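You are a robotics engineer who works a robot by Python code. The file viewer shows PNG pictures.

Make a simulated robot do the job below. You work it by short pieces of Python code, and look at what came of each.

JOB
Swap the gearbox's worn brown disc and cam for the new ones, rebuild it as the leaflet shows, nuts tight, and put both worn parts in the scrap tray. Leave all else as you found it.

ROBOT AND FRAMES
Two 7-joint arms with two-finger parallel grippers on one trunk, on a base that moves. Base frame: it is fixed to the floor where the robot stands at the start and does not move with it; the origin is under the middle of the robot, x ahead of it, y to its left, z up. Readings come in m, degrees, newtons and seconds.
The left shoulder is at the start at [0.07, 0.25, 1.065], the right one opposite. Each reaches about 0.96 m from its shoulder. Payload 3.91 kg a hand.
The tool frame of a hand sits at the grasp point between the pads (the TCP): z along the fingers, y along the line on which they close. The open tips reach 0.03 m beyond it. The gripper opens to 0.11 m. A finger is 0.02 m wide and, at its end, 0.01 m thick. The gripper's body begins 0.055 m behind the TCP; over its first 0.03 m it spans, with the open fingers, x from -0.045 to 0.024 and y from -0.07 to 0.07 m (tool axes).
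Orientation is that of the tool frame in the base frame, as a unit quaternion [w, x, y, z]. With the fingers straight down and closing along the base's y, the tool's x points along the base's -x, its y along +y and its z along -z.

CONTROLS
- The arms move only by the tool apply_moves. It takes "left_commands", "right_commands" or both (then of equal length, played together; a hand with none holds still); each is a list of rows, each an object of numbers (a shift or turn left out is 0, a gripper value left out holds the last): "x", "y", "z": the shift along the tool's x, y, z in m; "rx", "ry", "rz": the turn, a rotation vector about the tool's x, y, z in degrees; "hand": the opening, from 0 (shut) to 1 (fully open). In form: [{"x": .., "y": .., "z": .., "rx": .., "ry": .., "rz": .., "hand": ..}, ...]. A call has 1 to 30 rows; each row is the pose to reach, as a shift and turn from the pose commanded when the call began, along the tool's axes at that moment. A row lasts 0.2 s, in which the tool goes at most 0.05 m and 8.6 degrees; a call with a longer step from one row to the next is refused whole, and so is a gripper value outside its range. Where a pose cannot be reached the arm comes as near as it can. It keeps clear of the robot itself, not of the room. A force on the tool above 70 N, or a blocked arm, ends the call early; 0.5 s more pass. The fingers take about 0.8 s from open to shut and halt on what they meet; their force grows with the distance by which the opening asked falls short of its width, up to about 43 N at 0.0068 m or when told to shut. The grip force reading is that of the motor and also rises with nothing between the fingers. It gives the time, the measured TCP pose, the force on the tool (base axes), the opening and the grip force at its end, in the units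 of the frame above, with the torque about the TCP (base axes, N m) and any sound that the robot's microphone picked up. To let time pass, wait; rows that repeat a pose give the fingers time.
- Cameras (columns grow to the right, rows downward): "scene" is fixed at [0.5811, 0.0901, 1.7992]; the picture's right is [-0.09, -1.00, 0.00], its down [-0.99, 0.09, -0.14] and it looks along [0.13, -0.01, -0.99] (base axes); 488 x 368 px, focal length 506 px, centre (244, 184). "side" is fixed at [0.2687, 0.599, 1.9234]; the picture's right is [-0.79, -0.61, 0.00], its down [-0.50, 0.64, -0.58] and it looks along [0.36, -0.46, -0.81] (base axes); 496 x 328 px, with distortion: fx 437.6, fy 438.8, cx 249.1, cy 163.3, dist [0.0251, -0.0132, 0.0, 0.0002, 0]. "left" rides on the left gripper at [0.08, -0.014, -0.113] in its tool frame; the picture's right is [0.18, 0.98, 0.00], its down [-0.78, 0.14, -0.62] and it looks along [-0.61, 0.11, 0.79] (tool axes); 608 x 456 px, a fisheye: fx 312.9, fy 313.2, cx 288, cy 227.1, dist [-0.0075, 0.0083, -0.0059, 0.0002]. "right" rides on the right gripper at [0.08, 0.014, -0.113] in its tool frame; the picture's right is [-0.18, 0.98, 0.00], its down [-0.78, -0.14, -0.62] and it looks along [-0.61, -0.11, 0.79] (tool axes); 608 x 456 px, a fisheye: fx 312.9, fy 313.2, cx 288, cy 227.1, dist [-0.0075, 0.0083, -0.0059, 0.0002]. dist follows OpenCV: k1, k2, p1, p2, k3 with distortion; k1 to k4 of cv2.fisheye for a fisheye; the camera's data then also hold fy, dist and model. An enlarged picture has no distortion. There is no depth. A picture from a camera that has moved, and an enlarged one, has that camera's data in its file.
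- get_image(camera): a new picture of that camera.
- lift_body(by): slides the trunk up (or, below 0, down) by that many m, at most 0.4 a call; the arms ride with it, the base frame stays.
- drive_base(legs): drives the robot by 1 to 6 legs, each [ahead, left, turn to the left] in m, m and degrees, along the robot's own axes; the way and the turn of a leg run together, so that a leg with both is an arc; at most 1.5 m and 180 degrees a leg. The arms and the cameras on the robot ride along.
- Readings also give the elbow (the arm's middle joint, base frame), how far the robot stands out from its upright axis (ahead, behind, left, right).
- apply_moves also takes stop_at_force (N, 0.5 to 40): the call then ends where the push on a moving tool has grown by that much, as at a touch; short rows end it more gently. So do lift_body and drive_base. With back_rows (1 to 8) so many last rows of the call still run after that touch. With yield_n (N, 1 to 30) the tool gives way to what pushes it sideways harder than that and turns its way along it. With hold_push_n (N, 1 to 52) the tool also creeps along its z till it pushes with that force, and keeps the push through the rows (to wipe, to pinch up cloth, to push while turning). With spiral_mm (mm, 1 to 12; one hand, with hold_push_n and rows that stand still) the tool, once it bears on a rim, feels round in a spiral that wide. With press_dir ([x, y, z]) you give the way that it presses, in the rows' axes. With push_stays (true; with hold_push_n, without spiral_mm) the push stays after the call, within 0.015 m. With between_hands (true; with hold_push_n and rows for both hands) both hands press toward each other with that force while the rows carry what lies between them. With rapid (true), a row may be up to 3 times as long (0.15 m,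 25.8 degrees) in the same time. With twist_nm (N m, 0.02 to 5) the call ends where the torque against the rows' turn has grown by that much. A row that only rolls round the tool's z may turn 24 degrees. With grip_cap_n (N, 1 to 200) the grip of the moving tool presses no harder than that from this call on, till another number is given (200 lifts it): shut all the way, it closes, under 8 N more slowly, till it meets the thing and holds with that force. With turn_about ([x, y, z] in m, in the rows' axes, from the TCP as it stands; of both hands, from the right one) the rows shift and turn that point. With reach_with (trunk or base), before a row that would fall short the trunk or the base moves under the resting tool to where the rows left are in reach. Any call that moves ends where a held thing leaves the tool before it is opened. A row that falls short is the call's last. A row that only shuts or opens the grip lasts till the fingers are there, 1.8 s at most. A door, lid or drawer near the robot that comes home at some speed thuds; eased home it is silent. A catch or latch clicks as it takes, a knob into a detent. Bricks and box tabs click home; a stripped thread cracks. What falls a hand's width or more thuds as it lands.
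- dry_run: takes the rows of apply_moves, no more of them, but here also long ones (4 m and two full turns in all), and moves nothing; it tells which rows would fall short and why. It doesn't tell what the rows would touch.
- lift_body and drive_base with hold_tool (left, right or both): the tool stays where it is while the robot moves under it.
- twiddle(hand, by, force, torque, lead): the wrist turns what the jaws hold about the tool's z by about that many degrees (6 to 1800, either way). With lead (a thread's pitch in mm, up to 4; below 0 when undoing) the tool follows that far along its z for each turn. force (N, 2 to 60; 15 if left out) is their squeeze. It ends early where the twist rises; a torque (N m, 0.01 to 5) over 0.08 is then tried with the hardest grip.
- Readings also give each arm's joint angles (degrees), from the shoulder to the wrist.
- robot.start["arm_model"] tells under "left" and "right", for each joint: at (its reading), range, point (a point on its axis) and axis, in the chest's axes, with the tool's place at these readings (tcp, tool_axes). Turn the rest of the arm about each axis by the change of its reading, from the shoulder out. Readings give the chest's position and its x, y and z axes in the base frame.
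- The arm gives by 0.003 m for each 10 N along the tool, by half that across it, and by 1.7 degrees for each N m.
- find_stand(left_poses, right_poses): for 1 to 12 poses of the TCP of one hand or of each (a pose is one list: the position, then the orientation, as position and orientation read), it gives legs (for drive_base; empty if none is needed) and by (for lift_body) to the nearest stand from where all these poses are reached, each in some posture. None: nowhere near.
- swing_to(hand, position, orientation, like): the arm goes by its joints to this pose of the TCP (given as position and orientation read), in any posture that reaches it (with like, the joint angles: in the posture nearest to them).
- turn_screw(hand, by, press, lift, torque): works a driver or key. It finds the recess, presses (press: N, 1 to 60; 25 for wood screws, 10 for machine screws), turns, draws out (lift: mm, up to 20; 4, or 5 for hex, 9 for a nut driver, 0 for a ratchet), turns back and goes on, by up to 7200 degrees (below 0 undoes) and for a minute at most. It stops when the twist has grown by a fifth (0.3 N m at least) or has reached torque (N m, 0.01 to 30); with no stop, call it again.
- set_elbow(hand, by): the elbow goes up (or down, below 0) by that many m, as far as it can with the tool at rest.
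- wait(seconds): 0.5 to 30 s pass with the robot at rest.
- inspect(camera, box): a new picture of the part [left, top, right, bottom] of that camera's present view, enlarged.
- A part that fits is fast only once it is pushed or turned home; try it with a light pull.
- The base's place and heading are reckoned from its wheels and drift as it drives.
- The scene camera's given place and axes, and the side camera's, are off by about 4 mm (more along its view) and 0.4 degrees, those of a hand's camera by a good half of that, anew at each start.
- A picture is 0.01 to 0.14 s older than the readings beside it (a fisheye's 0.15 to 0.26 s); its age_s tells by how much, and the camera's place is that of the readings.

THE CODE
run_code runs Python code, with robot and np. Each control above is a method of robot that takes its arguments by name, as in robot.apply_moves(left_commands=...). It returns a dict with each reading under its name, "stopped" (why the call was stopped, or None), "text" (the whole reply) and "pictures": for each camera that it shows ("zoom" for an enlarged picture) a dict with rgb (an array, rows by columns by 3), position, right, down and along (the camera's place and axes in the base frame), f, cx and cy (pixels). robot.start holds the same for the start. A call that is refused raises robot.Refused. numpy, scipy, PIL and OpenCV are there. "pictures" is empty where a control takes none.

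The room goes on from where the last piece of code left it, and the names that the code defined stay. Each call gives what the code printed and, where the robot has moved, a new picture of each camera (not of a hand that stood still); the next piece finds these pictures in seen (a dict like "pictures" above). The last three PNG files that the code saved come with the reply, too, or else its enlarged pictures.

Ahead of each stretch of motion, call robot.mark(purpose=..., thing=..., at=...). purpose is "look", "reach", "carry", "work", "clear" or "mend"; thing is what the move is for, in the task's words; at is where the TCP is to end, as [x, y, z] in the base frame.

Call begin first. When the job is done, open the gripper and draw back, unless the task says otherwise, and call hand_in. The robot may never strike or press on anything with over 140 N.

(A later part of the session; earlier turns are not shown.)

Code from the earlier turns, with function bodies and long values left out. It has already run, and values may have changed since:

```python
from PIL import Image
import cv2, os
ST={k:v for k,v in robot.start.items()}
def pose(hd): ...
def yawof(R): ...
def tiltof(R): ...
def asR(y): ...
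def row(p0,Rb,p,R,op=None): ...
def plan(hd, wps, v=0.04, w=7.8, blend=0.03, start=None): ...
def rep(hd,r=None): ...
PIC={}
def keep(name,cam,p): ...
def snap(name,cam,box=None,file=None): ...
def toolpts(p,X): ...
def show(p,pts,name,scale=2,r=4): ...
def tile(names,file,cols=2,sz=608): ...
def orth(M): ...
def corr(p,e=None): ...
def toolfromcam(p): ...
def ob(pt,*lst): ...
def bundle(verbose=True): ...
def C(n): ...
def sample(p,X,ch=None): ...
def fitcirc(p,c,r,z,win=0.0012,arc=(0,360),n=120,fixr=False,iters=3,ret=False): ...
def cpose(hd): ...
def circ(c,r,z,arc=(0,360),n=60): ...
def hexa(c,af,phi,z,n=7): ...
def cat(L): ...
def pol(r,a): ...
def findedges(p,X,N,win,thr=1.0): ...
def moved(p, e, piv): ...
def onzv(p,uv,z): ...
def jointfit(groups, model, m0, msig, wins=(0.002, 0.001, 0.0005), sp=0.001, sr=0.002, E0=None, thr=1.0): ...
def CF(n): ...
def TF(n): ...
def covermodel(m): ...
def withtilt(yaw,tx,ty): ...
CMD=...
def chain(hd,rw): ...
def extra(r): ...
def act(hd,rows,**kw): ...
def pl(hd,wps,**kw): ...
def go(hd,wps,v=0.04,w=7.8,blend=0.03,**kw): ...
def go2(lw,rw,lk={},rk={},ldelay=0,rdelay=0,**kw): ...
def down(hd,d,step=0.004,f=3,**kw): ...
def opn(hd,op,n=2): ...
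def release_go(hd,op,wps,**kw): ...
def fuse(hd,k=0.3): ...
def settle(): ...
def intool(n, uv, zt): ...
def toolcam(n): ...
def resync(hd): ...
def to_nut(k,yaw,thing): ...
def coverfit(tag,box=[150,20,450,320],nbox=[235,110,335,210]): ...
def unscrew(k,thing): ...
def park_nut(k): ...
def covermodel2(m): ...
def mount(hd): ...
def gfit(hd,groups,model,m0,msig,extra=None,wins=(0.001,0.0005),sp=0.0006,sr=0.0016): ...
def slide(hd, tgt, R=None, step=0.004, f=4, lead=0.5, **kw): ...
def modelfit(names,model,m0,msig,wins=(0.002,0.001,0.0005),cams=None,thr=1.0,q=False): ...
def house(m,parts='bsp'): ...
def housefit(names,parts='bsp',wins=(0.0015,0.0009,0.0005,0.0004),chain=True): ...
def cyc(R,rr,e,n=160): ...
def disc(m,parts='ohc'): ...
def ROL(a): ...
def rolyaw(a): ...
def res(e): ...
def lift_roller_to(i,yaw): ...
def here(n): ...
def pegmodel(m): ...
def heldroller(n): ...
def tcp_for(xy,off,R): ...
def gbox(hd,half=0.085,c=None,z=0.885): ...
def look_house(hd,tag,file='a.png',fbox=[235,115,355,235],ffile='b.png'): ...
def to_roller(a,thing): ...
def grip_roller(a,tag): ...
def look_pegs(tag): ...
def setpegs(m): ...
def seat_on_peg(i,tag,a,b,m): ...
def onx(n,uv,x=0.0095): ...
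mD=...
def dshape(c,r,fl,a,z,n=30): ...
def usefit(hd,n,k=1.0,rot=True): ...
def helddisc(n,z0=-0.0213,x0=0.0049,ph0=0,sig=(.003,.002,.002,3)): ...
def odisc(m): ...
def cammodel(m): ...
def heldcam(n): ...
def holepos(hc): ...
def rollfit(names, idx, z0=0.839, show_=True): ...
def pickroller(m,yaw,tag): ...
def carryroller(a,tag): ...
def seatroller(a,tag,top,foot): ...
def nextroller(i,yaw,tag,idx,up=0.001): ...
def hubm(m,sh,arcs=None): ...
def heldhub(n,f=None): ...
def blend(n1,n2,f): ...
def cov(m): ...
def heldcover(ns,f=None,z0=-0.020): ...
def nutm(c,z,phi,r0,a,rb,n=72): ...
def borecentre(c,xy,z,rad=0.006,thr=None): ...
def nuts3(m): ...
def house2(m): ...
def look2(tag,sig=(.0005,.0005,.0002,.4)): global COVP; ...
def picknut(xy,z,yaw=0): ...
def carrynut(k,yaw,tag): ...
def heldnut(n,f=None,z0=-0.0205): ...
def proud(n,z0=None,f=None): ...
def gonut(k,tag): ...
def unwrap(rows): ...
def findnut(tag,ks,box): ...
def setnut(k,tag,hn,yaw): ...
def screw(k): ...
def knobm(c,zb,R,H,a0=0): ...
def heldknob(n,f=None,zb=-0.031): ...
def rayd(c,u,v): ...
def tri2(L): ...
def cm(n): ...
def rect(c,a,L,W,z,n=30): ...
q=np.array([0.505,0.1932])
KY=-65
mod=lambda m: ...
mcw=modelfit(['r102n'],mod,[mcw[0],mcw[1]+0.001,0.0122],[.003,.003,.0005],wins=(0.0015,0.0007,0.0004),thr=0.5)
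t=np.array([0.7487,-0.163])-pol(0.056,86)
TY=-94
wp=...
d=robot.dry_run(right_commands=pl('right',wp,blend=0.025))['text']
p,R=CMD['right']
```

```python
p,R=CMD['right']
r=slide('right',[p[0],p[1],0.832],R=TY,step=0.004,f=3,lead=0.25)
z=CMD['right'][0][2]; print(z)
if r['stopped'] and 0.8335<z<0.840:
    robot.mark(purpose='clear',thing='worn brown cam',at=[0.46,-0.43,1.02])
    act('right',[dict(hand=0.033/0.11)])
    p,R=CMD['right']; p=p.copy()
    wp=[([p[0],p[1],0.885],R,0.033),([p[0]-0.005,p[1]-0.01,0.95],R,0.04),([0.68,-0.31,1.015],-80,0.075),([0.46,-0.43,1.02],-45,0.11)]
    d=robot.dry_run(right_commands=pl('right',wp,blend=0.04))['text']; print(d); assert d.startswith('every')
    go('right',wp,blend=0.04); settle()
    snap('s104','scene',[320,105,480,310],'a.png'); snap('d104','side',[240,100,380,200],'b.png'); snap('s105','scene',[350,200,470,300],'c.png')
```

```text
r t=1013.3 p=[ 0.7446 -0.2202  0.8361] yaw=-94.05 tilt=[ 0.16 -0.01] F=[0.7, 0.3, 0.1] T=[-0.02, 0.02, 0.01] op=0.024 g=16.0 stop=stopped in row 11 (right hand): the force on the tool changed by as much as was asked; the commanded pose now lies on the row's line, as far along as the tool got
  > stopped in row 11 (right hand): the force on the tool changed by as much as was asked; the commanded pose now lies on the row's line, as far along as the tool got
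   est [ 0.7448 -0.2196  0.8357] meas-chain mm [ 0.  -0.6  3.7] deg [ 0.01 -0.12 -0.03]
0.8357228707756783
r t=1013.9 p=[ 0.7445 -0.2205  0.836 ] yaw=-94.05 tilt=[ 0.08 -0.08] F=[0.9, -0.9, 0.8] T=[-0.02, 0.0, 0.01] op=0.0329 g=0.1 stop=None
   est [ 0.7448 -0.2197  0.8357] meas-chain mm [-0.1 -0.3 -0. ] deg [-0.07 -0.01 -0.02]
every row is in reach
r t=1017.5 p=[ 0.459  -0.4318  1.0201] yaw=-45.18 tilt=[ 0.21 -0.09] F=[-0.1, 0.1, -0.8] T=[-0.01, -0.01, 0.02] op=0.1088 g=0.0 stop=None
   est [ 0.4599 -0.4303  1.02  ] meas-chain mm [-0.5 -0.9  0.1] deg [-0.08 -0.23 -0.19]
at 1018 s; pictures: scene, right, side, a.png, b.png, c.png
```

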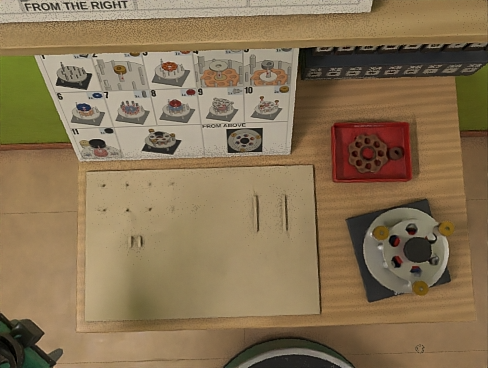

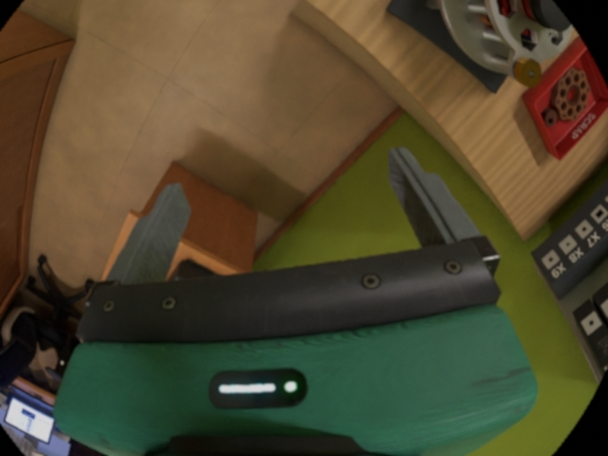

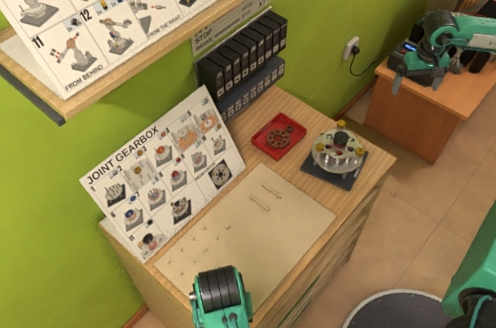

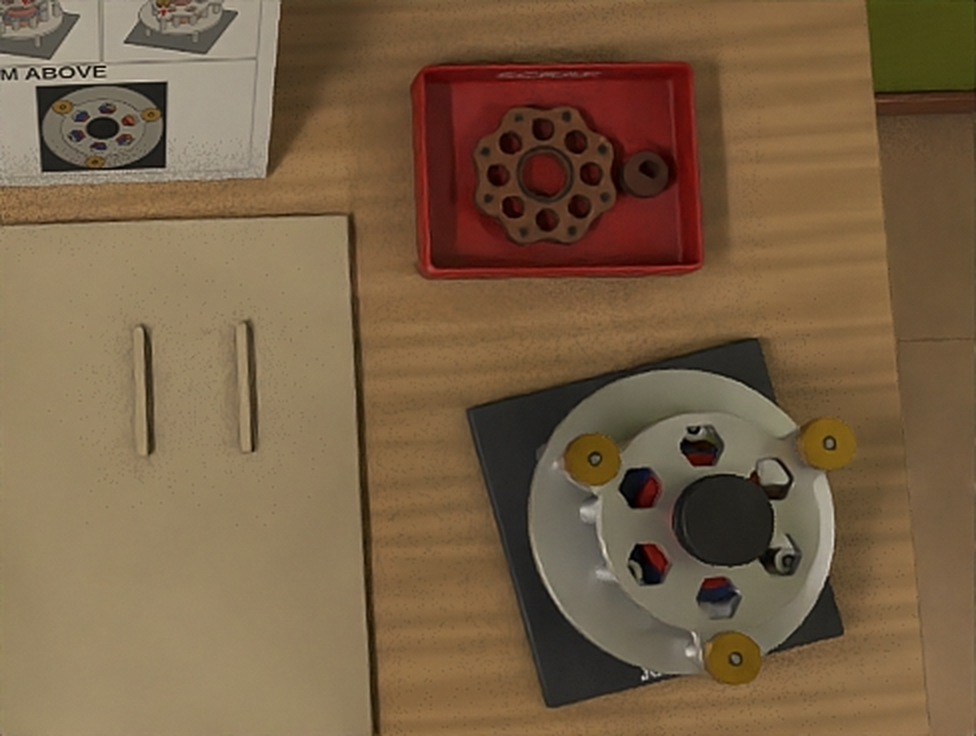

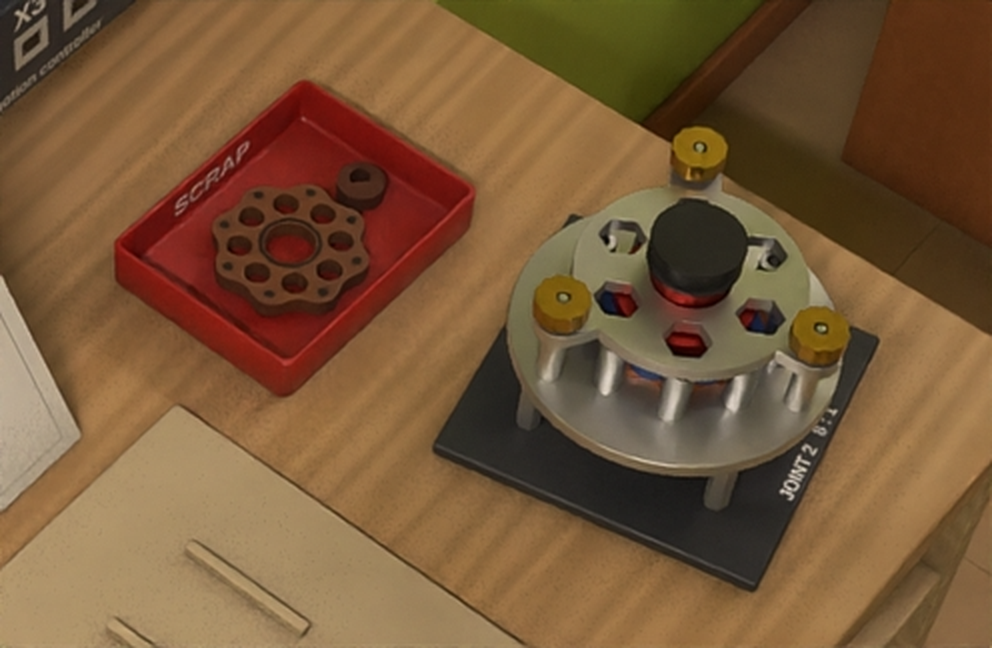

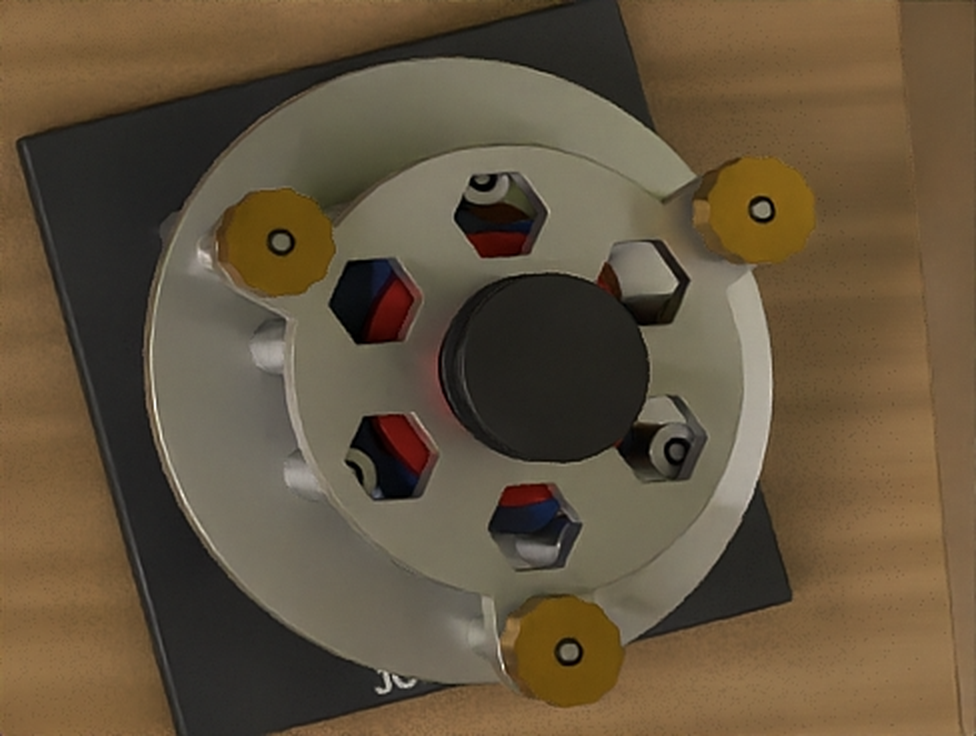

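```python
snap('s106','scene'); snap('d106','side')
a=np.hstack([np.asarray(robot.start['pictures']['scene']['rgb']),np.asarray(PIC['s106']['rgb'])]).astype(np.uint8)
b=np.hstack([np.asarray(robot.start['pictures']['side']['rgb']),np.asarray(PIC['d106']['rgb'])]).astype(np.uint8)
Image.fromarray(cv2.resize(a,None,fx=1.6,fy=1.6,interpolation=cv2.INTER_CUBIC)).save('a.png'); Image.fromarray(cv2.resize(b,None,fx=1.6,fy=1.6,interpolation=cv2.INTER_CUBIC)).save('b.png')
rep('left'); rep('right')
```

```text
l t=1018.0 p=[0.4704 0.4283 1.002 ] yaw=-44.77 tilt=[-0.11  0.04] F=[-0.2, -0.6, -0.4] T=[0.03, 0.01, -0.03] op=0.0602 g=0.1 stop=None
r t=1018.0 p=[ 0.459  -0.4318  1.0202] yaw=-45.28 tilt=[ 0.21 -0.09] F=[0.3, -0.3, -0.2] T=[-0.03, -0.02, -0.06] op=0.1088 g=0.1 stop=None
at 1018 s; pictures: a.png, b.png
```

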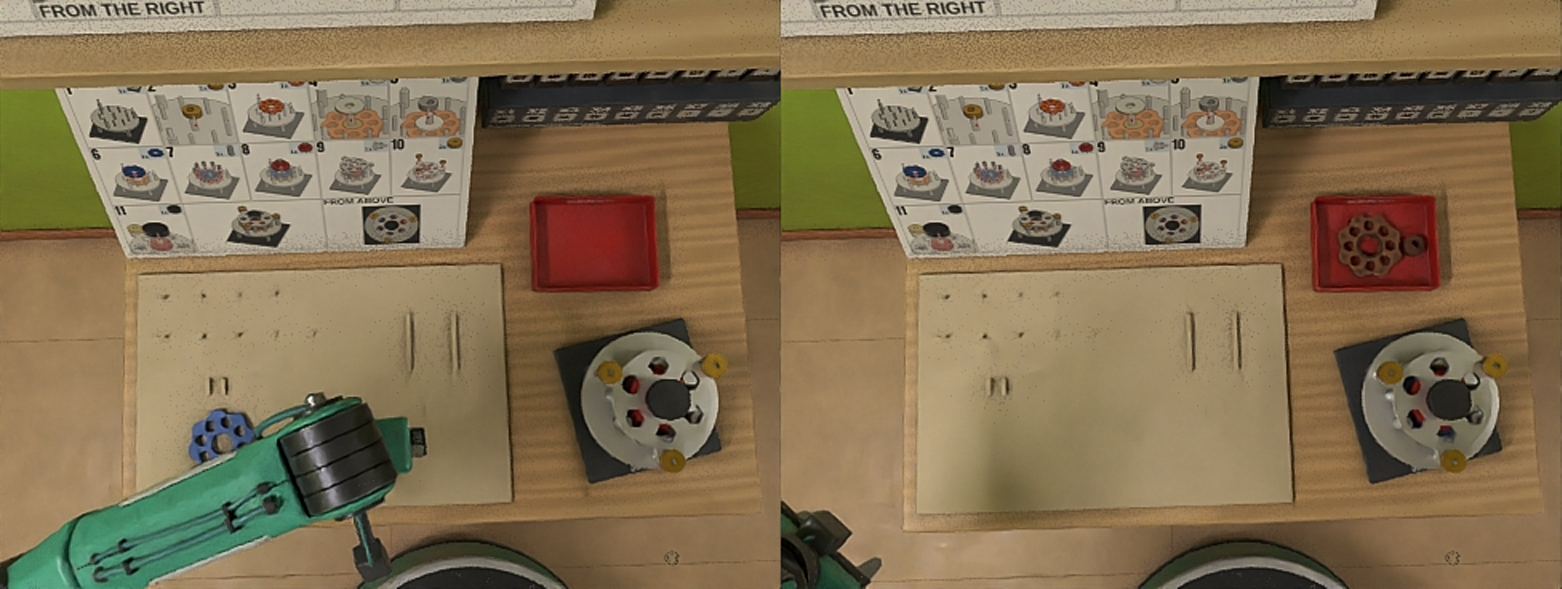

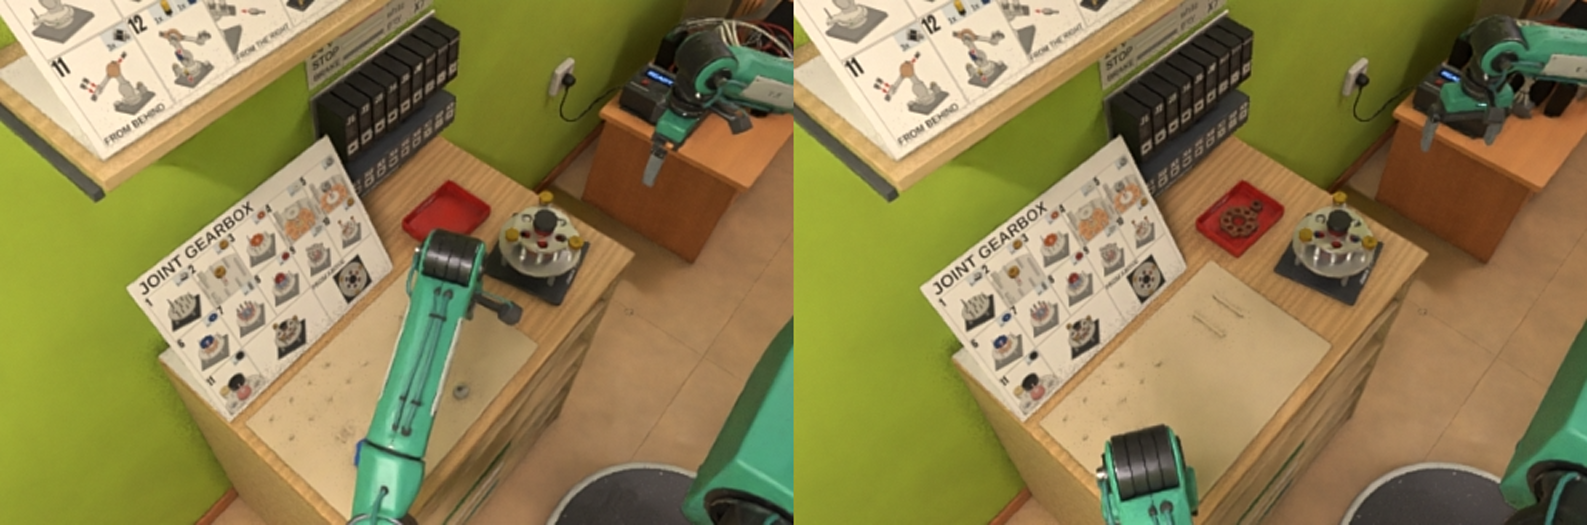

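Request:
hand_in()

```text
Handed in.
```

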